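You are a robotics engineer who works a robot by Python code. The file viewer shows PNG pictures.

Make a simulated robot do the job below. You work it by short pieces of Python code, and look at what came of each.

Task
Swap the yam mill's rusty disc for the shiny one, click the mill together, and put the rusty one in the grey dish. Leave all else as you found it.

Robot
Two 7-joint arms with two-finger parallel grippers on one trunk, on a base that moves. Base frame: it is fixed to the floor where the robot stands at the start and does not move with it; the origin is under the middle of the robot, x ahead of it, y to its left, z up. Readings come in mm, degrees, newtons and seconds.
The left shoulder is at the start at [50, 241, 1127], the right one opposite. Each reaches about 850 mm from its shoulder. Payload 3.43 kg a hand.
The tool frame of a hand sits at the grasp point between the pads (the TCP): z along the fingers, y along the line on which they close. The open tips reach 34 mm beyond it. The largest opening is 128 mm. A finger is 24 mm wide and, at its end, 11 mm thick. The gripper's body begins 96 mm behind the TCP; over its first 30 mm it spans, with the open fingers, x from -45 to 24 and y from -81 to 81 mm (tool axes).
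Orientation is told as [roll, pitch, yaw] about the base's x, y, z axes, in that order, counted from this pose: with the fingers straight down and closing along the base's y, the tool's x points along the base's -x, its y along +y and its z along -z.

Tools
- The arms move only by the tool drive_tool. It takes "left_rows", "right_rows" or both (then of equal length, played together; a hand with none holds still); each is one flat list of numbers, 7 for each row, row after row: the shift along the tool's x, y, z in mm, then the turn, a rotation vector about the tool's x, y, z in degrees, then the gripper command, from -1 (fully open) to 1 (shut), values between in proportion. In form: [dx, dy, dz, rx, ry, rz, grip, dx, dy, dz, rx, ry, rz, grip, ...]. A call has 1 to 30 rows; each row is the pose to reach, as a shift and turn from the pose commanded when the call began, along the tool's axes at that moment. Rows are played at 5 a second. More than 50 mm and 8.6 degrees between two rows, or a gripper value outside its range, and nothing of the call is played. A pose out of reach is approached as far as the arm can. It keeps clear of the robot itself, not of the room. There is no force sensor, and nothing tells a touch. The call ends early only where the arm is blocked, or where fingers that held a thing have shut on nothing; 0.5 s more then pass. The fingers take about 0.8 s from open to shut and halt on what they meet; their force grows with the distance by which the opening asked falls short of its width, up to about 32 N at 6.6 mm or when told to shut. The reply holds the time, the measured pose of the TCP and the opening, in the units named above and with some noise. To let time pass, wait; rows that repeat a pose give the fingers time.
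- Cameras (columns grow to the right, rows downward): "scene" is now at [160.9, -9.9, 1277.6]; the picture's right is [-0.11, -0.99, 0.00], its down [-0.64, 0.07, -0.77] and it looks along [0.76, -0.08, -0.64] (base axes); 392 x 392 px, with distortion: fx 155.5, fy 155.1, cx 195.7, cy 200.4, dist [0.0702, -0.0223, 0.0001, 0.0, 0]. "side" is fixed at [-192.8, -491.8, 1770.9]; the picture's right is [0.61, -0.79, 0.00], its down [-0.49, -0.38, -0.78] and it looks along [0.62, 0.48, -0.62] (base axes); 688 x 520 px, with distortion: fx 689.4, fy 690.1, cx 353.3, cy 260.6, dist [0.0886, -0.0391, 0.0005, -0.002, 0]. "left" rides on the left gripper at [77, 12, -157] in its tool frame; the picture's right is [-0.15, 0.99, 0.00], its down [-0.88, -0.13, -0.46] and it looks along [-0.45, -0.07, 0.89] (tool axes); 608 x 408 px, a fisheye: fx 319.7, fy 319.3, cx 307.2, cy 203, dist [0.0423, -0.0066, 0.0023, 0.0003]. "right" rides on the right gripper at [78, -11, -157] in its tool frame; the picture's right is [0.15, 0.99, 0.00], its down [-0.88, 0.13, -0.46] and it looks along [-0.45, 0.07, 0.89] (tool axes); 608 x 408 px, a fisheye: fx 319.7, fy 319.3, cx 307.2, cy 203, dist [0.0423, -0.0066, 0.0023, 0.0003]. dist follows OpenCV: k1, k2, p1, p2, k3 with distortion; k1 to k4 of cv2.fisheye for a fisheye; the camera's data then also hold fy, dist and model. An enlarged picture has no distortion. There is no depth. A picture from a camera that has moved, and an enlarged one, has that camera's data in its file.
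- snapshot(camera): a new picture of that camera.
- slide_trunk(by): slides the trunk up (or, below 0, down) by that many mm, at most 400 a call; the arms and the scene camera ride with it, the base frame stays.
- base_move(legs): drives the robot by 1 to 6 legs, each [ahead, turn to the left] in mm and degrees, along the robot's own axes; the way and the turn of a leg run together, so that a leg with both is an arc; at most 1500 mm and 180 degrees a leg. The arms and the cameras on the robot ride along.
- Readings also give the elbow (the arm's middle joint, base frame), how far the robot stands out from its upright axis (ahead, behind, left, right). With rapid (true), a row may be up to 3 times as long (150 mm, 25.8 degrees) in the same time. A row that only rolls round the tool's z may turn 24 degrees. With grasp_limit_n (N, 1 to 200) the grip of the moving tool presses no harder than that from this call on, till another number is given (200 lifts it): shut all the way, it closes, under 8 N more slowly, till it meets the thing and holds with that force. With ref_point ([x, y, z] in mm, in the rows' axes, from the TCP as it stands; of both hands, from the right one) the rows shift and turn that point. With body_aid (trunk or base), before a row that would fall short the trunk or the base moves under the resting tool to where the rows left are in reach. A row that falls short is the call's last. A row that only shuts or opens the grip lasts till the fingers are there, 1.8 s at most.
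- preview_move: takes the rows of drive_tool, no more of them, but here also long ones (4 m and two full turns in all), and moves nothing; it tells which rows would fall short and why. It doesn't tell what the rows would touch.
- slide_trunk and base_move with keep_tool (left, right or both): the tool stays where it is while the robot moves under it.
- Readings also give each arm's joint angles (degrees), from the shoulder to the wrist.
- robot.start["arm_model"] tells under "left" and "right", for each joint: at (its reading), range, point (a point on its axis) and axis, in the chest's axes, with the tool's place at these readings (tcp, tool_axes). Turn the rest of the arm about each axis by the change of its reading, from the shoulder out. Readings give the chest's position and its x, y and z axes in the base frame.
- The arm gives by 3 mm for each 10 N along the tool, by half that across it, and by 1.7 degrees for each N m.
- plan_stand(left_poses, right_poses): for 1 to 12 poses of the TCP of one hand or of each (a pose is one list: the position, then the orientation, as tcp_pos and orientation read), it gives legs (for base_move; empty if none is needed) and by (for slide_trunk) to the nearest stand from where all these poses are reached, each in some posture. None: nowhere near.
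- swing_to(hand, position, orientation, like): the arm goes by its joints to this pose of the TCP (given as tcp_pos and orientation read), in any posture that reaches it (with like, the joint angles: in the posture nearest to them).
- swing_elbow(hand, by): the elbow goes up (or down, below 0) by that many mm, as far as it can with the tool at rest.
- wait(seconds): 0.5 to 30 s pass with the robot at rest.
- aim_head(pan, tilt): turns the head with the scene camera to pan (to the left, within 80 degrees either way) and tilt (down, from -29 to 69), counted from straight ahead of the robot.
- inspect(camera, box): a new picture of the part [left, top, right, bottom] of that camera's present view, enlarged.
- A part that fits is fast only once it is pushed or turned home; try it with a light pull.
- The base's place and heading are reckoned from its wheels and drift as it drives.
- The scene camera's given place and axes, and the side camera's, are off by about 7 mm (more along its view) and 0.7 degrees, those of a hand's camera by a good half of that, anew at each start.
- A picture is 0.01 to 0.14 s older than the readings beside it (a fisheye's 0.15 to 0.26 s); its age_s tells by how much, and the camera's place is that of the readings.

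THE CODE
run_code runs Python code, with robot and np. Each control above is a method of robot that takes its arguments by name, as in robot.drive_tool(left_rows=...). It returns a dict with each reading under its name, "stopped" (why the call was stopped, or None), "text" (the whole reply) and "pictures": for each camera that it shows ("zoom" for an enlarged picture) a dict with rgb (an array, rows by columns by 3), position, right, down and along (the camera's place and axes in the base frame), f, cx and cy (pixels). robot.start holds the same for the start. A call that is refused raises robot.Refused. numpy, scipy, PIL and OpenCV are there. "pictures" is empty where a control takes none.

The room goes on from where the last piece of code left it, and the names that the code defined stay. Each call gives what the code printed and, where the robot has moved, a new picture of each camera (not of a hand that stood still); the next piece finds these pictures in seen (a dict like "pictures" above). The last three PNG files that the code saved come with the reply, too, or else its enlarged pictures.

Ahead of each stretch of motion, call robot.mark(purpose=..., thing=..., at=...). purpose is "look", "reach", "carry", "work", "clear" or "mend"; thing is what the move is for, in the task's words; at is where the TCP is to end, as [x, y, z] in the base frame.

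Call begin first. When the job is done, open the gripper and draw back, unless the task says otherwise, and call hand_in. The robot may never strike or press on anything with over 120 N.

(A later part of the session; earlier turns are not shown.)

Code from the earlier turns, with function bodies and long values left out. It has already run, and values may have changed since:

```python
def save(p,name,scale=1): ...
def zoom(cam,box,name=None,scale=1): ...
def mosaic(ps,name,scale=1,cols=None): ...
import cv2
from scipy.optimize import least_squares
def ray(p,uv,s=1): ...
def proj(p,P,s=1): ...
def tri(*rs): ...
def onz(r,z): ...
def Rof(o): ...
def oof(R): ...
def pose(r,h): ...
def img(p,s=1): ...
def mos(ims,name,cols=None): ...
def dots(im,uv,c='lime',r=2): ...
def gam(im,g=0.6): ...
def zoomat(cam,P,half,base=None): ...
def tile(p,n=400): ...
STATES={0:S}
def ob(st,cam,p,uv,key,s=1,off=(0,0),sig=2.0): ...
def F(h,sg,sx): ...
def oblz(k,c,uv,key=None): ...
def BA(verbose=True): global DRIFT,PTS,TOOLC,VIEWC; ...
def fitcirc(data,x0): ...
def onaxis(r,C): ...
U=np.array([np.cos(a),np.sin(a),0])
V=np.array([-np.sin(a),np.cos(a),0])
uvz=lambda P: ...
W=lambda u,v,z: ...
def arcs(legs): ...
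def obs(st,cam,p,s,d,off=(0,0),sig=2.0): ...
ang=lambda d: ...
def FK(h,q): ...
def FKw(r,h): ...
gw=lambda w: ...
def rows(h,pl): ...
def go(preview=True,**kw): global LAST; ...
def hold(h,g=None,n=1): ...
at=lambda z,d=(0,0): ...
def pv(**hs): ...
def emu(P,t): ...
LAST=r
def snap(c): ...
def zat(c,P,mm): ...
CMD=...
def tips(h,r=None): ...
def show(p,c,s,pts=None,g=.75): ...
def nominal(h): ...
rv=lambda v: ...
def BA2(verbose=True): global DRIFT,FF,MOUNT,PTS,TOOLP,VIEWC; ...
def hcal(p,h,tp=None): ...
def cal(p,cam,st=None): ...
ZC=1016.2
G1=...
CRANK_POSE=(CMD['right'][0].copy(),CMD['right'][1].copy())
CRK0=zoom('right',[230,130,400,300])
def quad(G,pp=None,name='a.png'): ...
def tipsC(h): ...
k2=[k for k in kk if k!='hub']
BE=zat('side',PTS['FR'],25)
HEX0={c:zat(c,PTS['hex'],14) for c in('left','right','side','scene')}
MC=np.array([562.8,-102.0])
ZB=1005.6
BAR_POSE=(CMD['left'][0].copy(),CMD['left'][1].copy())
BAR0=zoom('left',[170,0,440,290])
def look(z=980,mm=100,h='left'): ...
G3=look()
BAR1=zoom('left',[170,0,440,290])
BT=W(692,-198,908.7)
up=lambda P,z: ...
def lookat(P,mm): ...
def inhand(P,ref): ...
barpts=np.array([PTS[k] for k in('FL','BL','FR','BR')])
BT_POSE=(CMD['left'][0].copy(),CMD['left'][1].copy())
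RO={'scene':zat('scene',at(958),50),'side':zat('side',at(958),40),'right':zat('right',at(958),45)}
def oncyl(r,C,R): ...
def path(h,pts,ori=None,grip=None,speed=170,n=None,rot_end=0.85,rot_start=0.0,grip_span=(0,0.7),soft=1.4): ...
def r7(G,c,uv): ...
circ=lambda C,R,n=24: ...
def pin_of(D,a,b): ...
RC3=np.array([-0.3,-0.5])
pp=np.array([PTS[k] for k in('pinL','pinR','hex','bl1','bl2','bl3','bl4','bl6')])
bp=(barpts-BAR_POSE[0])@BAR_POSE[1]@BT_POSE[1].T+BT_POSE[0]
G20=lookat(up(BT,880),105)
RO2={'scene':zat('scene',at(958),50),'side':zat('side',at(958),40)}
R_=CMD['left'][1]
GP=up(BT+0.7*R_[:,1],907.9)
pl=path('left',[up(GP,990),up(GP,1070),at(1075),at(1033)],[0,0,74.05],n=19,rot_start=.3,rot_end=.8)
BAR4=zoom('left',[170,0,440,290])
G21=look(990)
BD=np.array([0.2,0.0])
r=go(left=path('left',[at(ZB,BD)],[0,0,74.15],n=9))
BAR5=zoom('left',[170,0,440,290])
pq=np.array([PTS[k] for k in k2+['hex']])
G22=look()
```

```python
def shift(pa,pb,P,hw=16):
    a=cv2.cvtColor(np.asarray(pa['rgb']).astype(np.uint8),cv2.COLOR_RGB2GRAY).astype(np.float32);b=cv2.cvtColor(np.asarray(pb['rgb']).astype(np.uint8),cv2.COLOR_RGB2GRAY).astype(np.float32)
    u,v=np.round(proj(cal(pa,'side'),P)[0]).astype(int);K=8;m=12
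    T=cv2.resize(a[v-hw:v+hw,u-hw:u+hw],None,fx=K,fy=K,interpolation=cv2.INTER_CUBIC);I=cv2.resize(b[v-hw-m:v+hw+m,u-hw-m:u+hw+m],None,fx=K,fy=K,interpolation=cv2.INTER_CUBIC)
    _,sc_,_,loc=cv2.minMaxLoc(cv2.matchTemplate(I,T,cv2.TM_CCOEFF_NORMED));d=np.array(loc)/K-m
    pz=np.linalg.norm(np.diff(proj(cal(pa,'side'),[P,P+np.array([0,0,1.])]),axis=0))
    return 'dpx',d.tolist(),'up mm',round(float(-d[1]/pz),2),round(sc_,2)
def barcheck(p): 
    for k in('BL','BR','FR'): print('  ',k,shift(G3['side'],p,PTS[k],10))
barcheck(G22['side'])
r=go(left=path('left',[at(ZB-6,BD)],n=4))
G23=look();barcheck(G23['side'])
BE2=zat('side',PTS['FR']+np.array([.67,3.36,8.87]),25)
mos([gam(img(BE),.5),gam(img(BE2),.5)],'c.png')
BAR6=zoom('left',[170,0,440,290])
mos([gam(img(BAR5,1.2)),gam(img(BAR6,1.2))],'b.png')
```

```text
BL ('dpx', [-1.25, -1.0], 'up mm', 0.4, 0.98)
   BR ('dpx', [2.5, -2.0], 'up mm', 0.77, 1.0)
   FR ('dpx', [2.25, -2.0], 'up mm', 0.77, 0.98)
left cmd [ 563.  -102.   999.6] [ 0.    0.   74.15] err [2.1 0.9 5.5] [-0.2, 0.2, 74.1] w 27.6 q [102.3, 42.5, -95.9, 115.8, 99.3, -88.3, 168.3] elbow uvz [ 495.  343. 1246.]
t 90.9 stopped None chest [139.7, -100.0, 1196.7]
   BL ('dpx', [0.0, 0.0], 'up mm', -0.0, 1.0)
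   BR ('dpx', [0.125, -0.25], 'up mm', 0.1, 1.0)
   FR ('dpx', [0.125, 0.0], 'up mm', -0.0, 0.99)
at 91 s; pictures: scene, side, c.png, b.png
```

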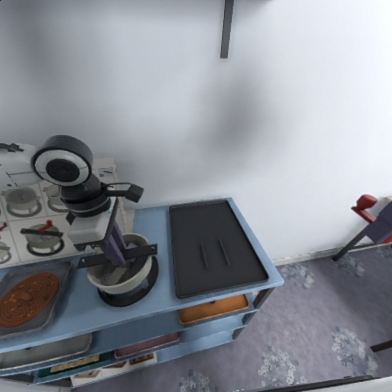

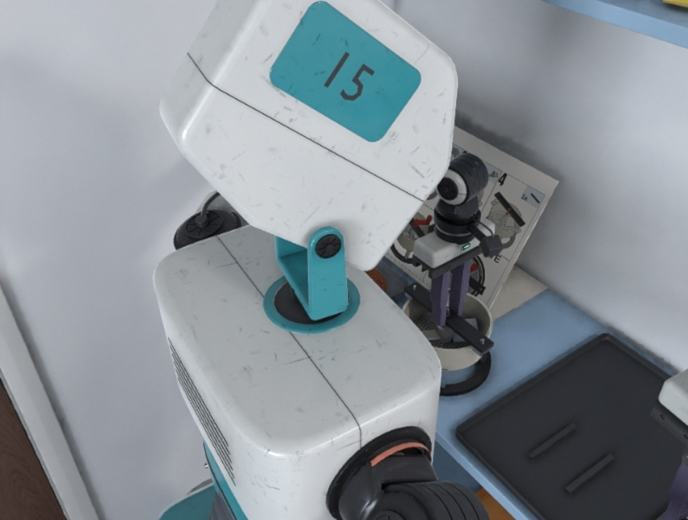

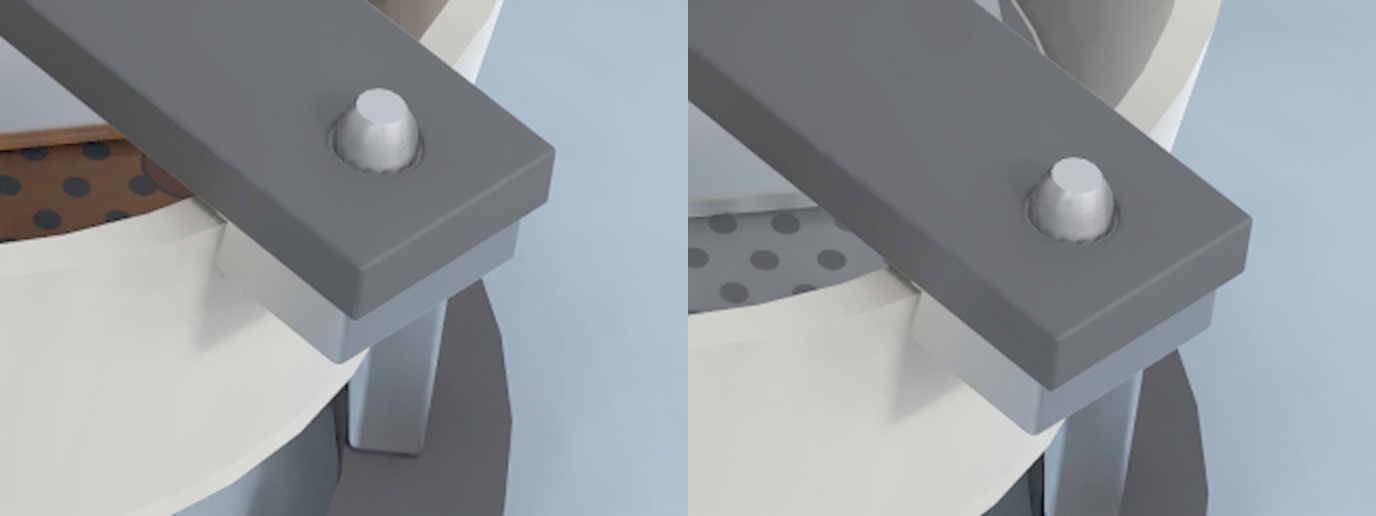

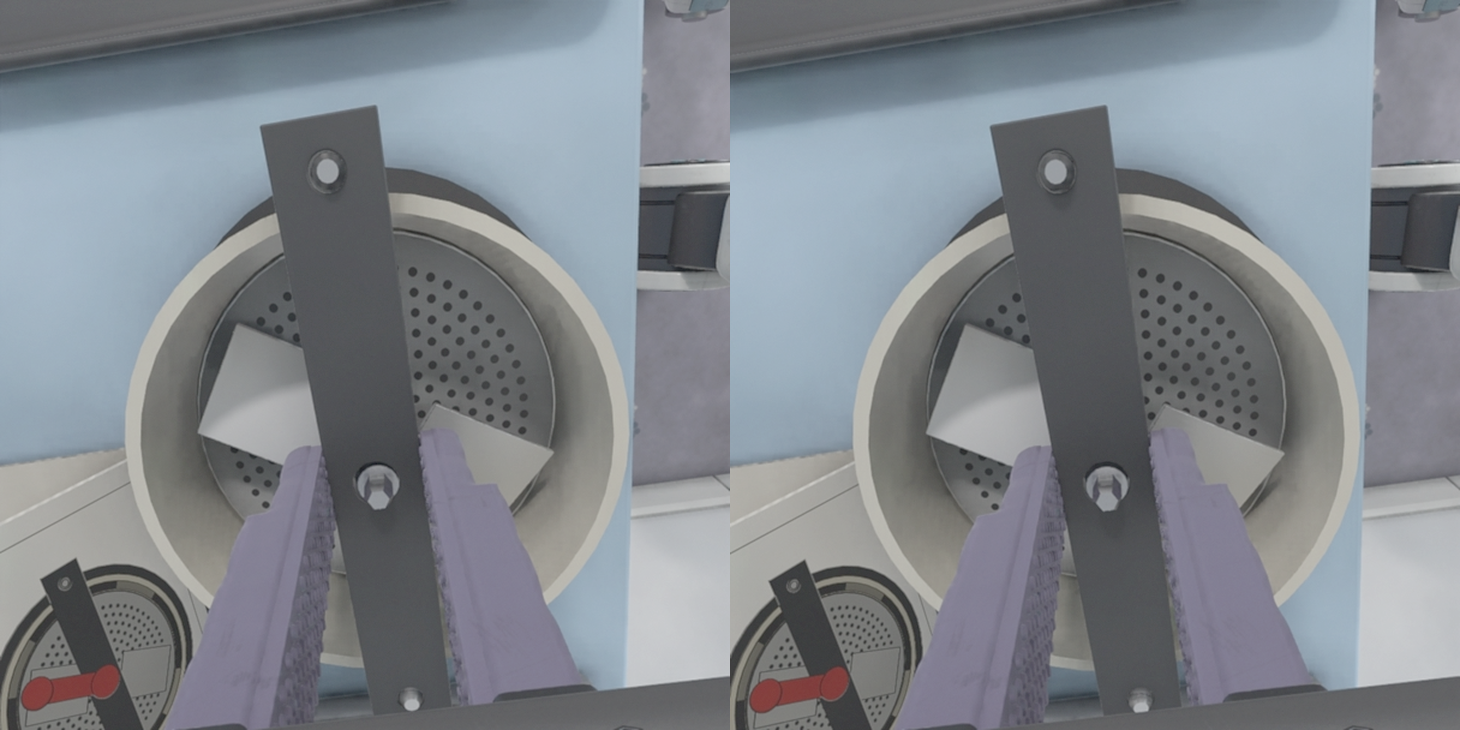

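```python
r=go(left=path('left',[at(ZB+2.2,BD)],n=5))
G24={'side':zat('side',at(980),75)};barcheck(G24['side'])
```

```text
left cmd [ 563.  -102.  1007.8] [ 0.    0.   74.15] err [ 2.1  0.9 -2.7] [-0.1, 0.1, 74.1] w 27.6 q [102.4, 42.5, -95.8, 115.9, 99.4, -88.4, 168.6] elbow uvz [ 495.  343. 1246.]
t 92.0 stopped None chest [140.5, -99.5, 1197.4]
   BL ('dpx', [0.0, 0.0], 'up mm', -0.0, 1.0)
   BR ('dpx', [0.125, 0.0], 'up mm', -0.0, 1.0)
   FR ('dpx', [0.125, 0.0], 'up mm', -0.0, 0.99)
at 92 s; pictures: scene, side, 504_zoom.png
```

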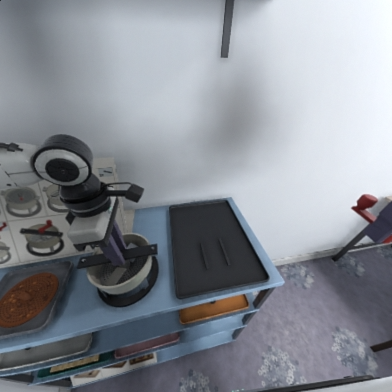

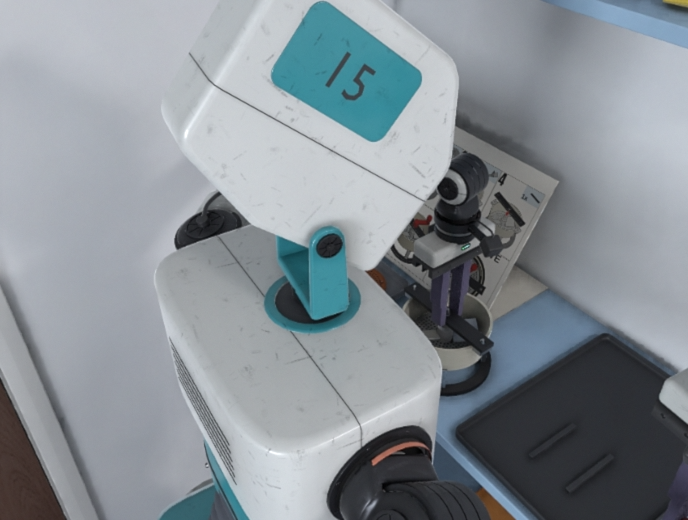

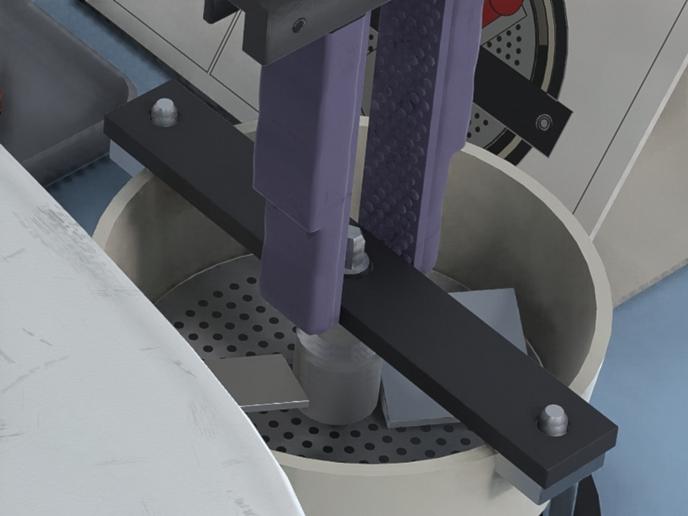

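```python
BODY=at(ZB+110)-U*60
B0=zat('side',BODY,50);BAR7=zoom('left',[170,0,440,290])
robot.mark(purpose='clear',thing='yam mill bar',at=list(W(560,265,1090)))
r=go(left=hold('left',gw(50)))
B1=zat('side',BODY,50);BAR8=zoom('left',[170,0,440,290])
print(shift(B0,B1,at(ZB+135)-U*75-V*18,50))
G25={'side':zat('side',at(980),75)};barcheck(G25['side'])
mos([img(B0),img(B1)],'c.png')
mos([gam(img(BAR0,1.2)),gam(img(BAR8,1.2))],'b.png')
HEX1={c:zat(c,PTS['hex'],14) for c in('left','right','side')}
mos([gam(img(D[c],500/D[c]['rgb'].shape[1])) for D in(HEX0,HEX1) for c in('left','right','side')],'a.png',3)
```

```text
left cmd [ 563.  -102.  1007.8] [ 0.    0.   74.15] err [ 0.8 -0.7  0.1] [-0.1, 0.2, 74.1] w 50.2 q [102.6, 42.3, -95.6, 115.8, 99.6, -88.5, 168.6] elbow uvz [ 494.  344. 1249.]
t 92.8 stopped None chest [140.1, -99.6, 1197.6]
('dpx', [4.0, -5.625], 'up mm', 1.36, 0.99)
   BL ('dpx', [0.0, 0.0], 'up mm', -0.0, 1.0)
   BR ('dpx', [0.125, -0.125], 'up mm', 0.05, 1.0)
   FR ('dpx', [0.125, 0.0], 'up mm', -0.0, 0.99)
at 93 s; pictures: scene, left, side, c.png, b.png, a.png
```

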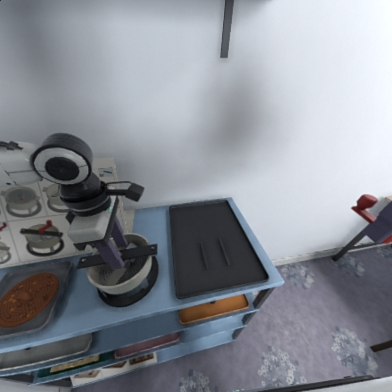

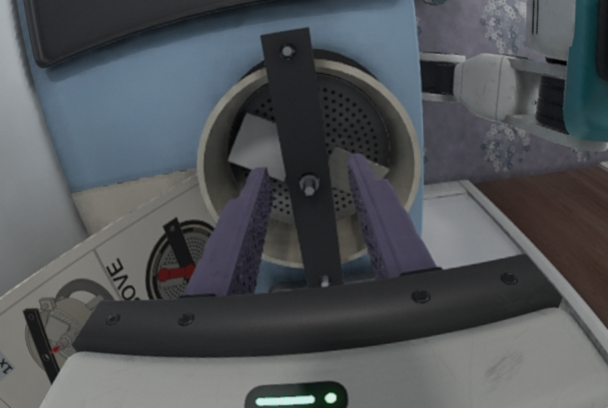

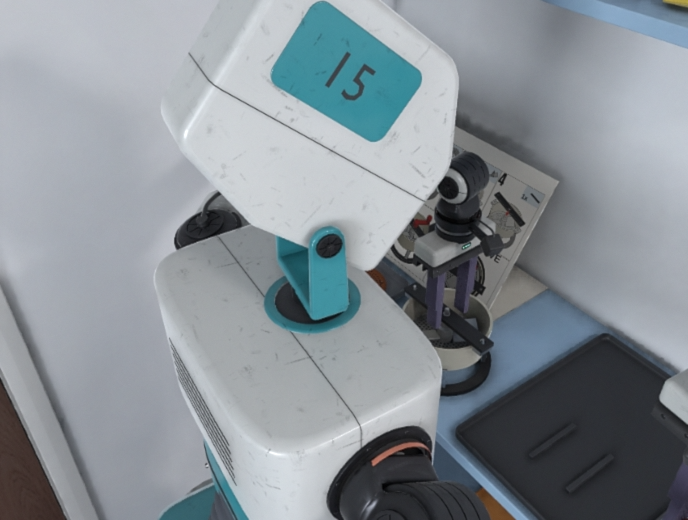

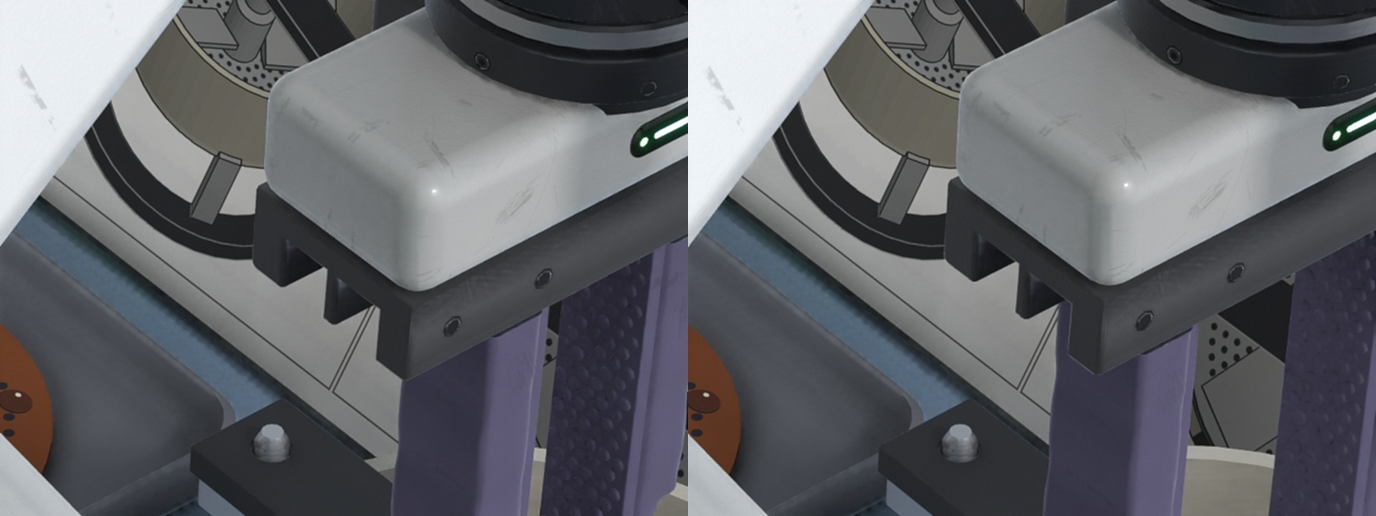

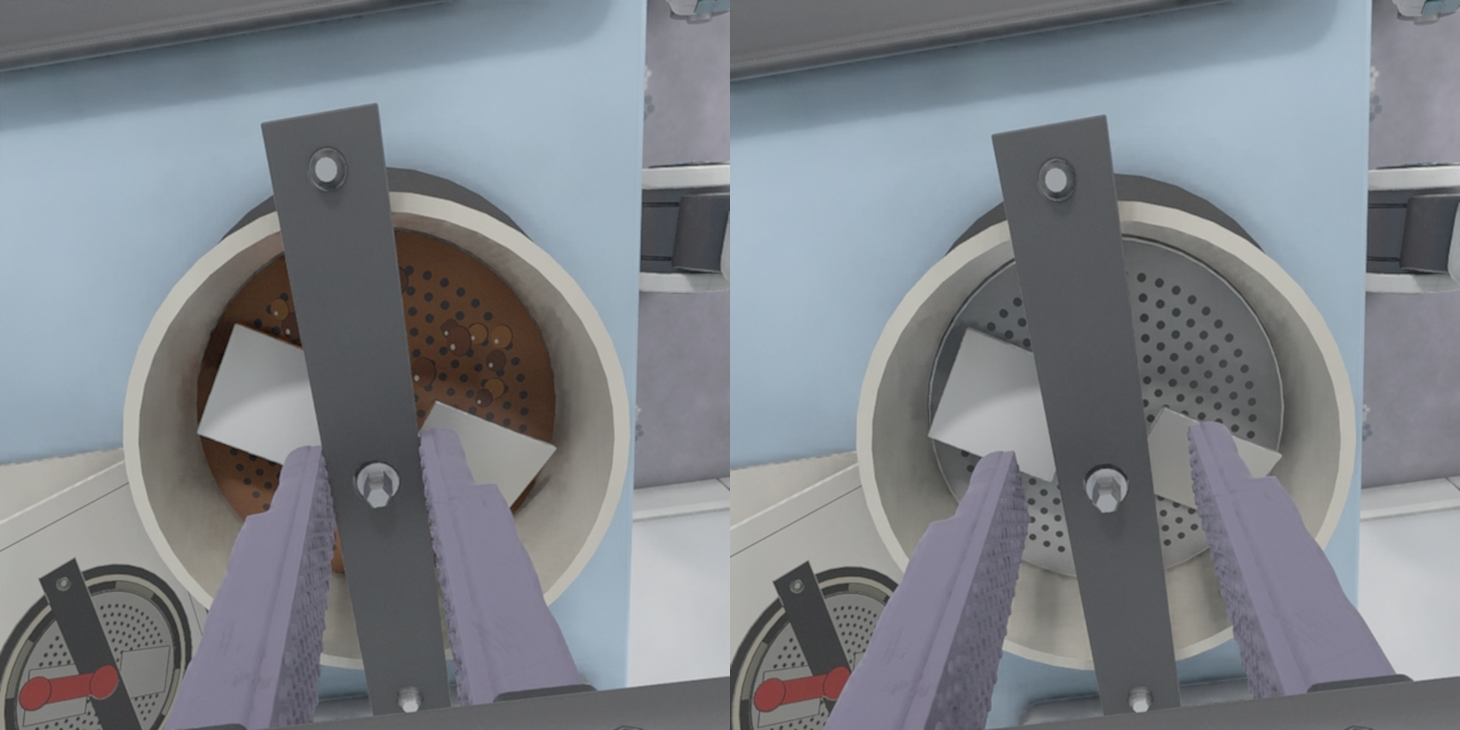

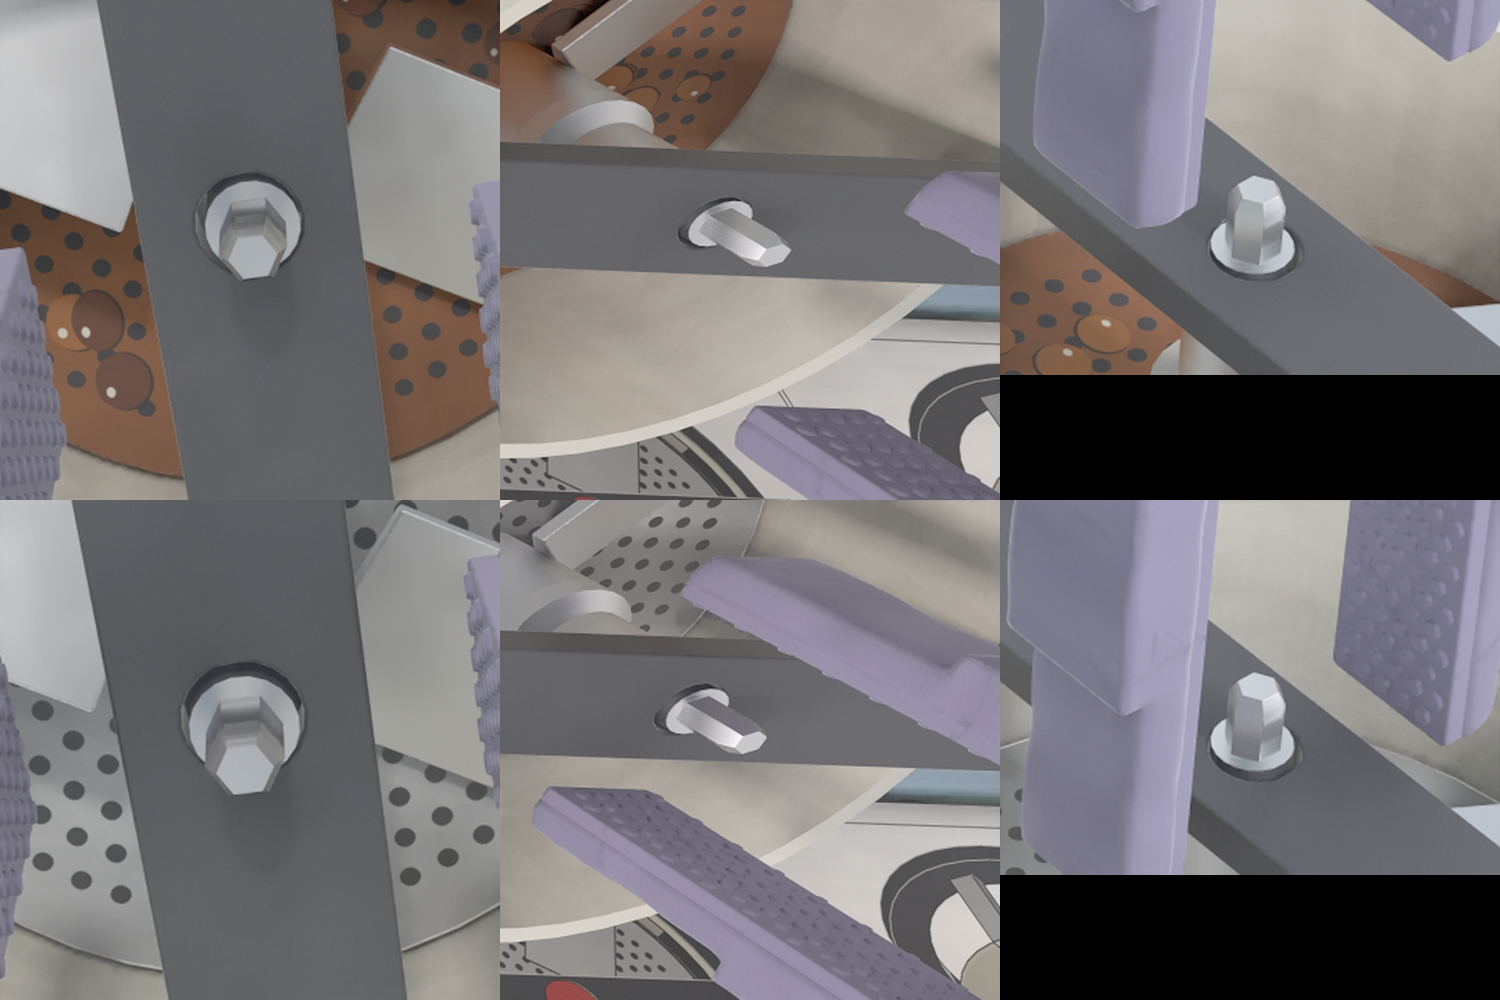

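```python
CD=CRANK_POSE[0][:2]-MC+np.array([0.4,0.4])
LW=W(560,270,1090)
L=path('left',[at(1050),at(1090),LW],[0,0,25],n=13,rot_start=.2,rot_end=.95);L=L+[L[-1]]*7
Rr=hold('right',n=2)+path('right',[at(1120,CD),at(1070,CD),at(1035,CD)],[0,0,-46.8],n=18,rot_end=.7)
print([int(np.linalg.norm(a[0][:2]-b[0][:2])) for a,b in zip(L,Rr)])
robot.mark(purpose='carry',thing='yam mill crank',at=list(at(ZC,CD)))
r=go(left=L,right=Rr);STATES[24]=r
CRK1=zoom('right',[230,130,400,300])
mos([gam(img(CRK0,1.2)),gam(img(CRK1,1.2))],'b.png')
G26={'scene':zat('scene',at(995),45),'right':zat('right',at(990),100),'left':zat('left',at(995),35),'side':zat('side',at(985),70)}
hx=PTS['hex']+np.array([.4,.4,0])
quad(G26,np.r_[pq,circ(up(hx,998.3),12,12),[up(hx,1018.4),PTS['knob']+[0,0,18.8]]])
```

```text
[507, 507, 504, 496, 506, 509, 503, 486, 460, 425, 382, 336, 290, 250, 218, 217, 217, 217, 217, 217]
PREVIEW right hand would fall short: row 15 (row 15: the arm would meet the robot's body; short by 18.0 mm and 0.0 degrees; no clear posture reaches the last pose from here; it does with the base 100.0 mm ahead and 0.0 to the left; it does with the tool turned by [-1.0, -30.0, 0.0] degrees about the base axes; with body_aid the robot looks for a place from which the rows are in reach)
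Traceback (most recent call last):
  File "code56", line 8, in <module>
    r=go(left=L,right=Rr);STATES[24]=r
  File "code15", line 40, in go
    if 'every row is in reach' not in t: print('PREVIEW',t);raise RuntimeError('not in reach')
                                                            ^^^^^^^^^^^^^^^^^^^^^^^^^^^^^^^^^^
RuntimeError: not in reach
at 93 s; pictures: scene, side
```

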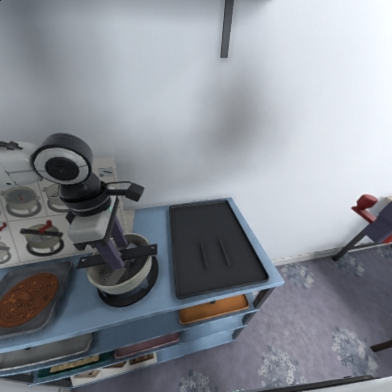

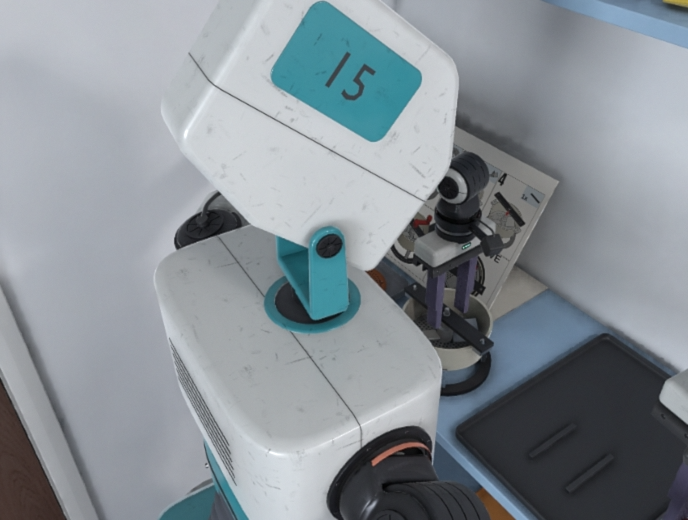

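```python
for cps in ([at(1100,CD),at(1035,CD)],[at(1075,CD),at(1055,CD),at(1035,CD)],[at(1080,CD),at(1035,CD)]):
    Rr=hold('right',n=2)+path('right',cps,[0,0,-46.8],n=18,rot_end=.7)
    ext=[(at(z,CD),Rr[-1][1],1.) for z in(1025,1016,1008)]
    print(pv(left=L+[L[-1]]*3,right=Rr+ext)[:200]);print(np.array([uvz(p[0]) for p in Rr[10:]]).round())
```

```text
right hand would fall short: row 17 (row 17: the arm would meet the robot's body; short by 6.0 mm and 0.0 degrees; no clear posture reaches the last pose from here; it does with the base 100.0 mm ahea
[[ 506. -141. 1119.]
 [ 521.  -94. 1108.]
 [ 535.  -52. 1097.]
 [ 547.  -16. 1085.]
 [ 556.   13. 1073.]
 [ 563.   34. 1061.]
 [ 568.   47. 1049.]
 [ 569.   52. 1040.]
 [ 570.   53. 1036.]
 [ 570.   53. 1035.]]
right hand would fall short: row 16 (row 16: the arm would meet the robot's body; short by 8.0 mm and 0.0 degrees; no clear posture reaches the last pose from here; it does with the base 100.0 mm ahea
[[ 508. -135. 1111.]
 [ 523.  -87. 1100.]
 [ 538.  -44. 1091.]
 [ 550.   -6. 1082.]
 [ 561.   26. 1074.]
 [ 568.   49. 1067.]
 [ 570.   53. 1051.]
 [ 570.   53. 1040.]
 [ 570.   53. 1036.]
 [ 570.   53. 1035.]]
right hand would fall short: row 17 (row 17: the arm would meet the robot's body; short by 5.0 mm and 0.0 degrees; no clear posture reaches the last pose from here; it does with the base 100.0 mm ahea
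[[ 504. -145. 1111.]
 [ 519.  -99. 1100.]
 [ 533.  -57. 1088.]
 [ 545.  -21. 1077.]
 [ 555.    8. 1066.]
 [ 562.   30. 1056.]
 [ 567.   44. 1047.]
 [ 569.   51. 1040.]
 [ 570.   53. 1036.]
 [ 570.   53. 1035.]]
at 93 s; pictures: scene, side
```

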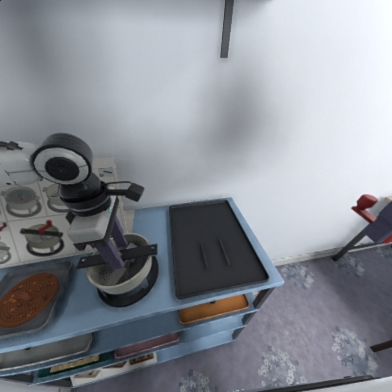

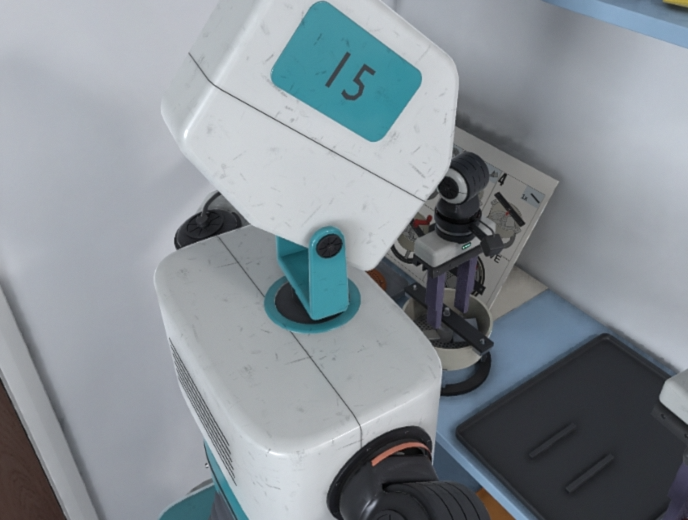

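```python
print(LAST['right_joint angles'],uvz(np.array(LAST['right_elbow'])),LAST['right_tcp_pos'],CMD['right'][0])
L0=path('left',[at(1050),at(1090),LW],[0,0,25],n=13,rot_start=.2,rot_end=.95)
opts={}
for name,cps in dict(a=[at(1090,CD),at(1035,CD)],b=[W(520,-300,1055),at(1052,CD),at(1035,CD)],c=[W(450,-250,1055),at(1052,CD),at(1035,CD)],d=[W(600,-250,1060),at(1052,CD),at(1035,CD)],e=[W(450,-290,1214),at(1130,CD),at(1035,CD)]).items():
  for n,so in((18,1.4),(24,1.7)):
    Rr=hold('right',n=2)+path('right',cps,[0,0,-46.8],n=n,rot_end=.7,soft=so)
    ext=[(at(z,CD),Rr[-1][1],1.) for z in(1025,1016,1008)]
    L=L0+[L0[-1]]*(len(Rr)-len(L0));opts[name,n]=(L,Rr)
    print(name,n,pv(left=L+[L[-1]]*3,right=Rr+ext)[:130])
```

```text
[144.8, 76.9, -105.0, 121.8, -57.5, 115.2, -128.6] [ 208.85 -606.03 1268.2 ] [283.3, -524.3, 1169.6] [ 280.18 -523.93 1170.  ]
a 18 right hand would fall short: row 17 (row 17: the arm would meet the robot's body; short by 7.0 mm and 0.0 degrees; no clear postur
a 24 right hand would fall short: row 21 (row 21: the arm would meet the robot's body; short by 7.0 mm and 0.0 degrees; no clear postur
b 18 right hand would fall short: row 18 (row 18: the arm would meet the robot's body; short by 4.0 mm and 0.0 degrees; no clear postur
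b 24 every row is in reach
c 18 right hand would fall short: row 18 (row 18: the arm would meet the robot's body; short by 5.0 mm and 0.0 degrees; no clear postur
c 24 right hand would fall short: row 23 (row 23: the arm would meet the robot's body; short by 5.0 mm and 0.0 degrees; no clear postur
d 18 right hand would fall short: row 18 (row 18: the arm would meet the robot's body; short by 5.0 mm and 0.0 degrees; no clear postur
d 24 every row is in reach
e 18 right hand would fall short: row 16 (row 16: the arm would meet the robot's body; short by 26.0 mm and 0.0 degrees; no clear postu
e 24 right hand would fall short: row 19 (row 19: the arm would meet the robot's body; short by 8.0 mm and 0.0 degrees; no clear postur
at 93 s; pictures: scene, side
```

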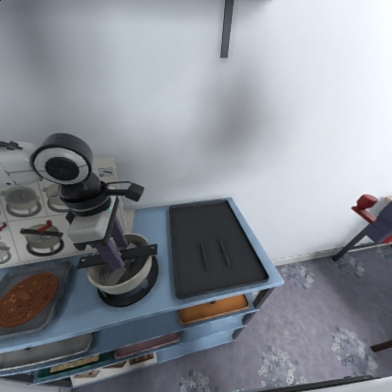

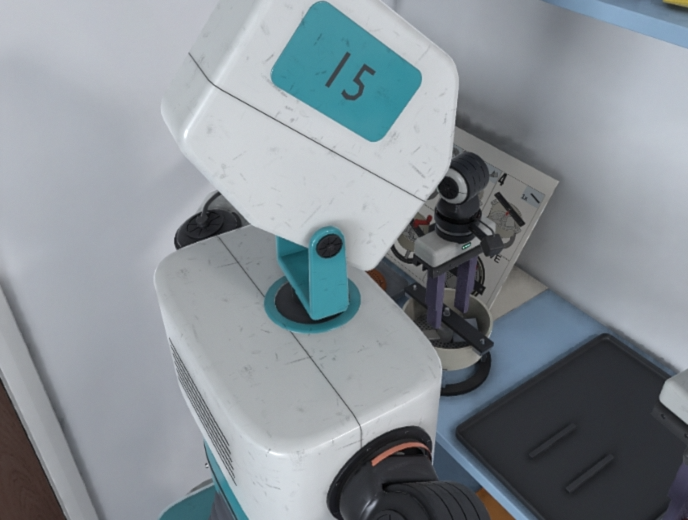

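```python
L,Rr=opts['b',24]
print([int(np.linalg.norm(a[0][:2]-b[0][:2])) for a,b in zip(L,Rr)]);print(np.array([uvz(p[0]) for p in Rr[12:]]).round())
robot.mark(purpose='carry',thing='yam mill crank',at=list(at(ZC,CD)))
r=go(left=L,right=Rr);STATES[24]=r
CRK1=zoom('right',[230,130,400,300])
mos([gam(img(CRK0,1.2)),gam(img(CRK1,1.2))],'b.png')
G26={'scene':zat('scene',at(995),45),'right':zat('right',at(990),100),'left':zat('left',at(995),35),'side':zat('side',at(985),70)}
hx=PTS['hex']+np.array([.4,.4,0])
quad(G26,np.r_[pq,circ(up(hx,998.3),12,12),[up(hx,1018.4),PTS['knob']+[0,0,18.8]]])
```

```text
[507, 507, 507, 508, 533, 557, 575, 585, 584, 571, 546, 511, 469, 427, 386, 348, 315, 286, 263, 245, 232, 223, 219, 217, 217, 217]
[[ 530. -199. 1060.]
 [ 539. -157. 1055.]
 [ 546. -116. 1053.]
 [ 551.  -78. 1053.]
 [ 556.  -45. 1052.]
 [ 560.  -17. 1050.]
 [ 563.    7. 1048.]
 [ 566.   25. 1046.]
 [ 568.   38. 1043.]
 [ 569.   47. 1041.]
 [ 569.   51. 1038.]
 [ 570.   52. 1036.]
 [ 570.   53. 1035.]
 [ 570.   53. 1035.]]
left cmd [ 611.79  110.53 1090.  ] [ 0.  0. 25.] err [ 0.71  0.37 -2.5 ] [-0.2, 0.2, 25.4] w 50.2 q [108.7, 77.5, -86.0, 115.2, 103.8, -108.0, 87.0] elbow uvz [ 348.  464. 1224.]
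right cmd [ 562.9 -101.5 1035. ] [  0.    0.  -46.8] err [ 0.2 -2.8  4.2] [-0.1, 0.0, -46.6] w 22.8 q [114.5, -16.1, -104.3, 67.9, -59.9, 80.8, -76.6] elbow uvz [ 463. -229. 1314.]
t 97.7 stopped None chest [140.3, -101.1, 1197.5]
at 98 s; pictures: scene, right, left, side, b.png, a.png
```

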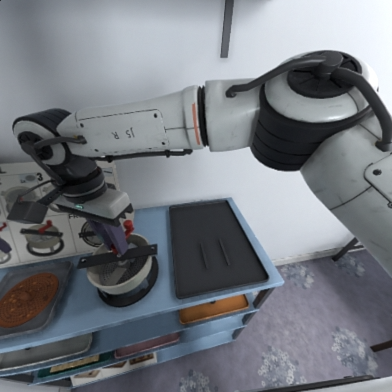

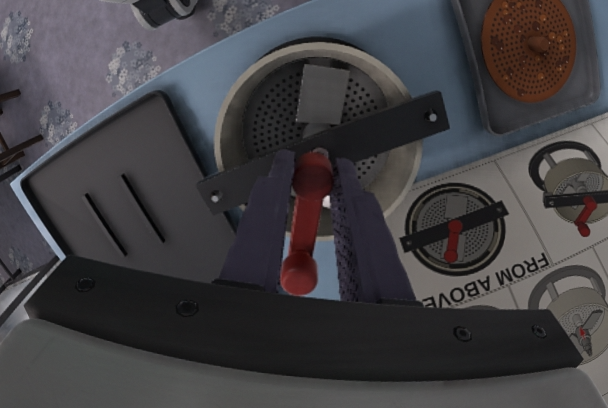

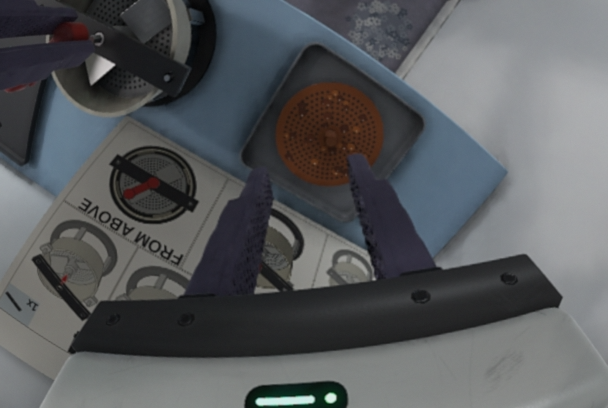

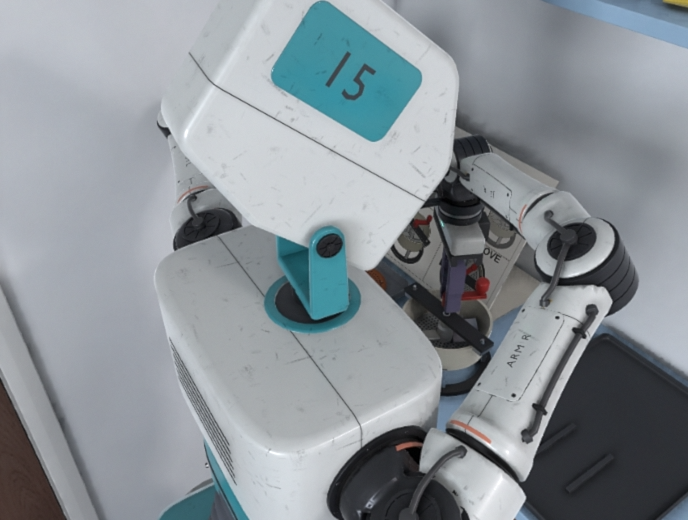

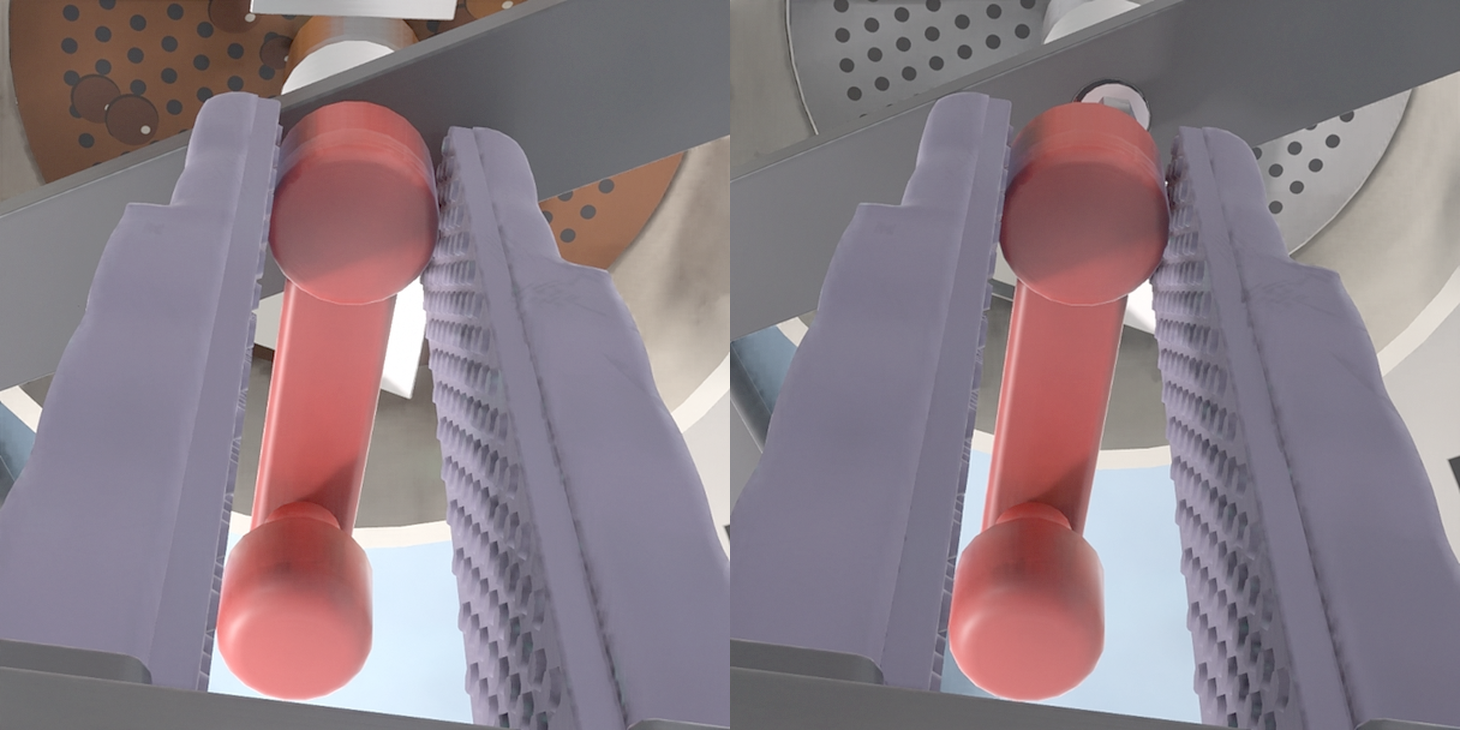

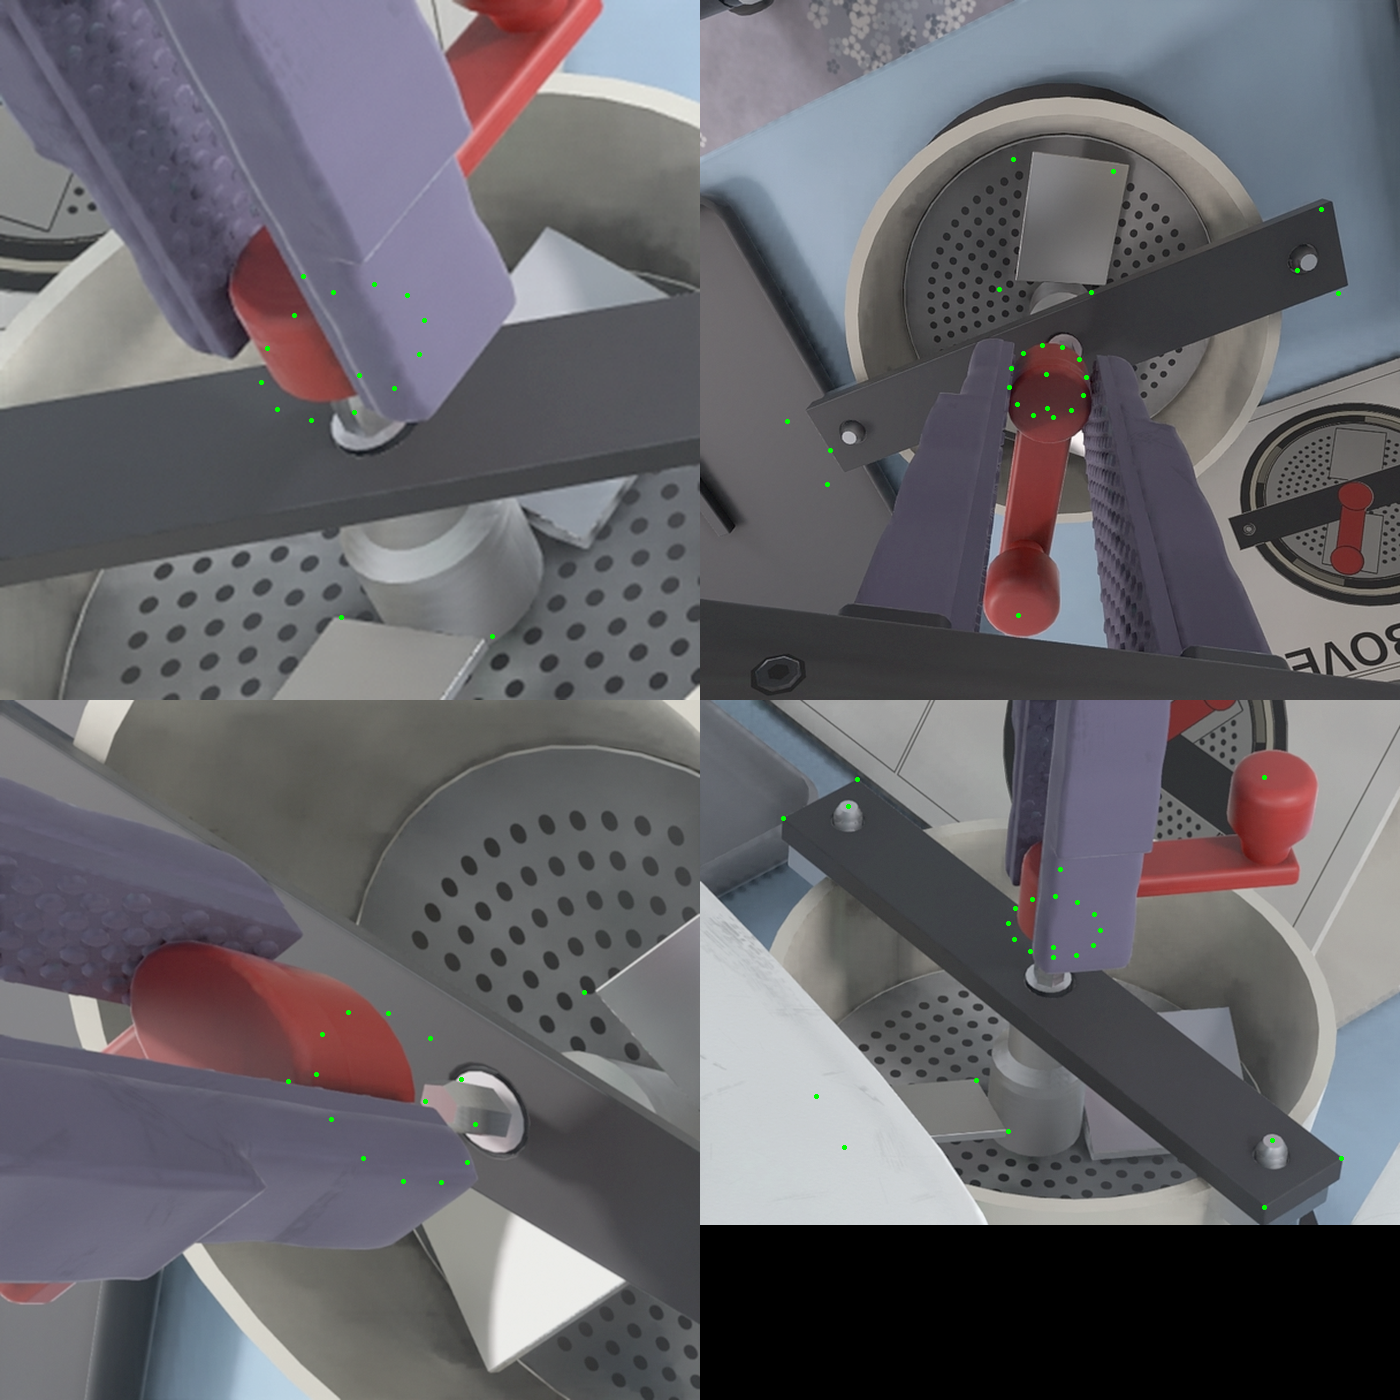

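```python
print(LAST['text'])
def pnp(p,h,d,s):
    t0,Rr_=pose(LAST,h)
    def f(x):
        q=hcal(p,h,(t0+x[:3],rv(x[3:])@Rr_))
        return np.r_[(proj(q,[PTS[k] for k in d],s)-np.array(list(d.values()))).ravel(),x[3:]/.1]
    sol=least_squares(f,np.zeros(6));return t0+sol.x[:3],oof(rv(sol.x[3:])@Rr_),np.abs(sol.fun).max()
print(pnp(G26['right'],'right',dict(pinL=(609,262),pinR=(149,437),FL=(632,203),BL=(648,285),FR=(107,408),BR=(146,471)),700/608))
print(pnp(G1['right'],'right',dict(pinL=(601,267),pinR=(131,438),FL=(625,208),BL=(641,292),FR=(89,409),BR=(128,471)),1.15))
for p in Rr[-6:]: print(p[0])
```

```text
clock: 97.7
left_tcp_pos: [612.5, 110.9, 1087.5]
left_orientation: [-0.2, 0.2, 25.4]
left_width: 50.2
left_joint angles: [108.7, 77.5, -86.0, 115.2, 103.8, -108.0, 87.0]
left_elbow: [459.5, 354.5, 1223.9]
right_tcp_pos: [563.1, -104.3, 1039.2]
right_orientation: [-0.1, 0.0, -46.6]
right_width: 22.8
right_joint angles: [114.5, -16.1, -104.3, 67.9, -59.9, 80.8, -76.6]
right_elbow: [385.0, -344.5, 1313.6]
right hand out of reach, approached as far as the arm can: row 23 (row 23: the arm would meet the robot's body; short by 4.0 mm and 0.0 degrees)
left joints allow a turn about the tool's z of: [260.0, -80.0]
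right joints allow a turn about the tool's z of: [0.0, -100.0]
trunk travel left (down, up): [-368.0, 33.0]
robot x, y, heading: [140.9, -99.3, -21.3]
stands out: [444.0, 280.0, 602.0, 304.0]
chest position: [140.3, -101.1, 1197.5]
chest axes: [[0.9297, -0.3684, 0.0], [0.3684, 0.9297, 0.0], [0.0, 0.0, 1.0]]
head pan, tilt: [-6.2, 39.8]
(array([ 561.14, -106.56, 1041.52]), array([ -0.12,  -0.01, -46.55]), np.float64(0.6641416508792304))
(array([ 563.01, -102.81, 1016.16]), array([ -0.21,  -0.05, -46.27]), np.float64(3.293156457283402))
[ 557.06 -114.94 1043.48]
[ 560.49 -107.05 1040.74]
[ 562.3  -102.89 1038.01]
[ 562.85 -101.62 1035.9 ]
[ 562.9  -101.5  1035.09]
[ 562.9 -101.5 1035. ]
at 98 s; pictures: none, as the robot has not moved
```

```python
r=robot.swing_elbow(hand='right',by=-35);LAST=r;print(r['text'])
CMD['right']=(np.array(r['right_tcp_pos'])+np.array([-1.5,-1.5,1.5]),CMD['right'][1])
Z=zat('right',at(985),100);show(Z,'right',2,pq).save('a.png')
```

```text
clock: 98.6
left_tcp_pos: [612.4, 110.9, 1087.6]
left_orientation: [-0.3, 0.2, 25.4]
left_width: 50.2
left_joint angles: [108.7, 77.5, -86.0, 115.2, 103.8, -108.0, 87.0]
left_elbow: [460.9, 349.6, 1224.6]
right_tcp_pos: [563.2, -104.4, 1039.6]
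right_orientation: [0.1, 0.0, -47.0]
right_width: 22.8
right_joint angles: [106.3, -14.8, -94.2, 67.9, -72.3, 88.3, -72.8]
right_elbow: [396.0, -356.0, 1278.5]
trunk travel left (down, up): [-368.0, 33.0]
robot x, y, heading: [140.9, -99.2, -21.3]
stands out: [444.0, 280.0, 602.0, 303.0]
chest position: [140.2, -101.1, 1197.9]
chest axes: [[0.9297, -0.3684, 0.0001], [0.3684, 0.9297, 0.0001], [-0.0001, 0.0, 1.0]]
head pan, tilt: [-6.2, 39.8]
at 99 s; pictures: scene, side, a.png
```

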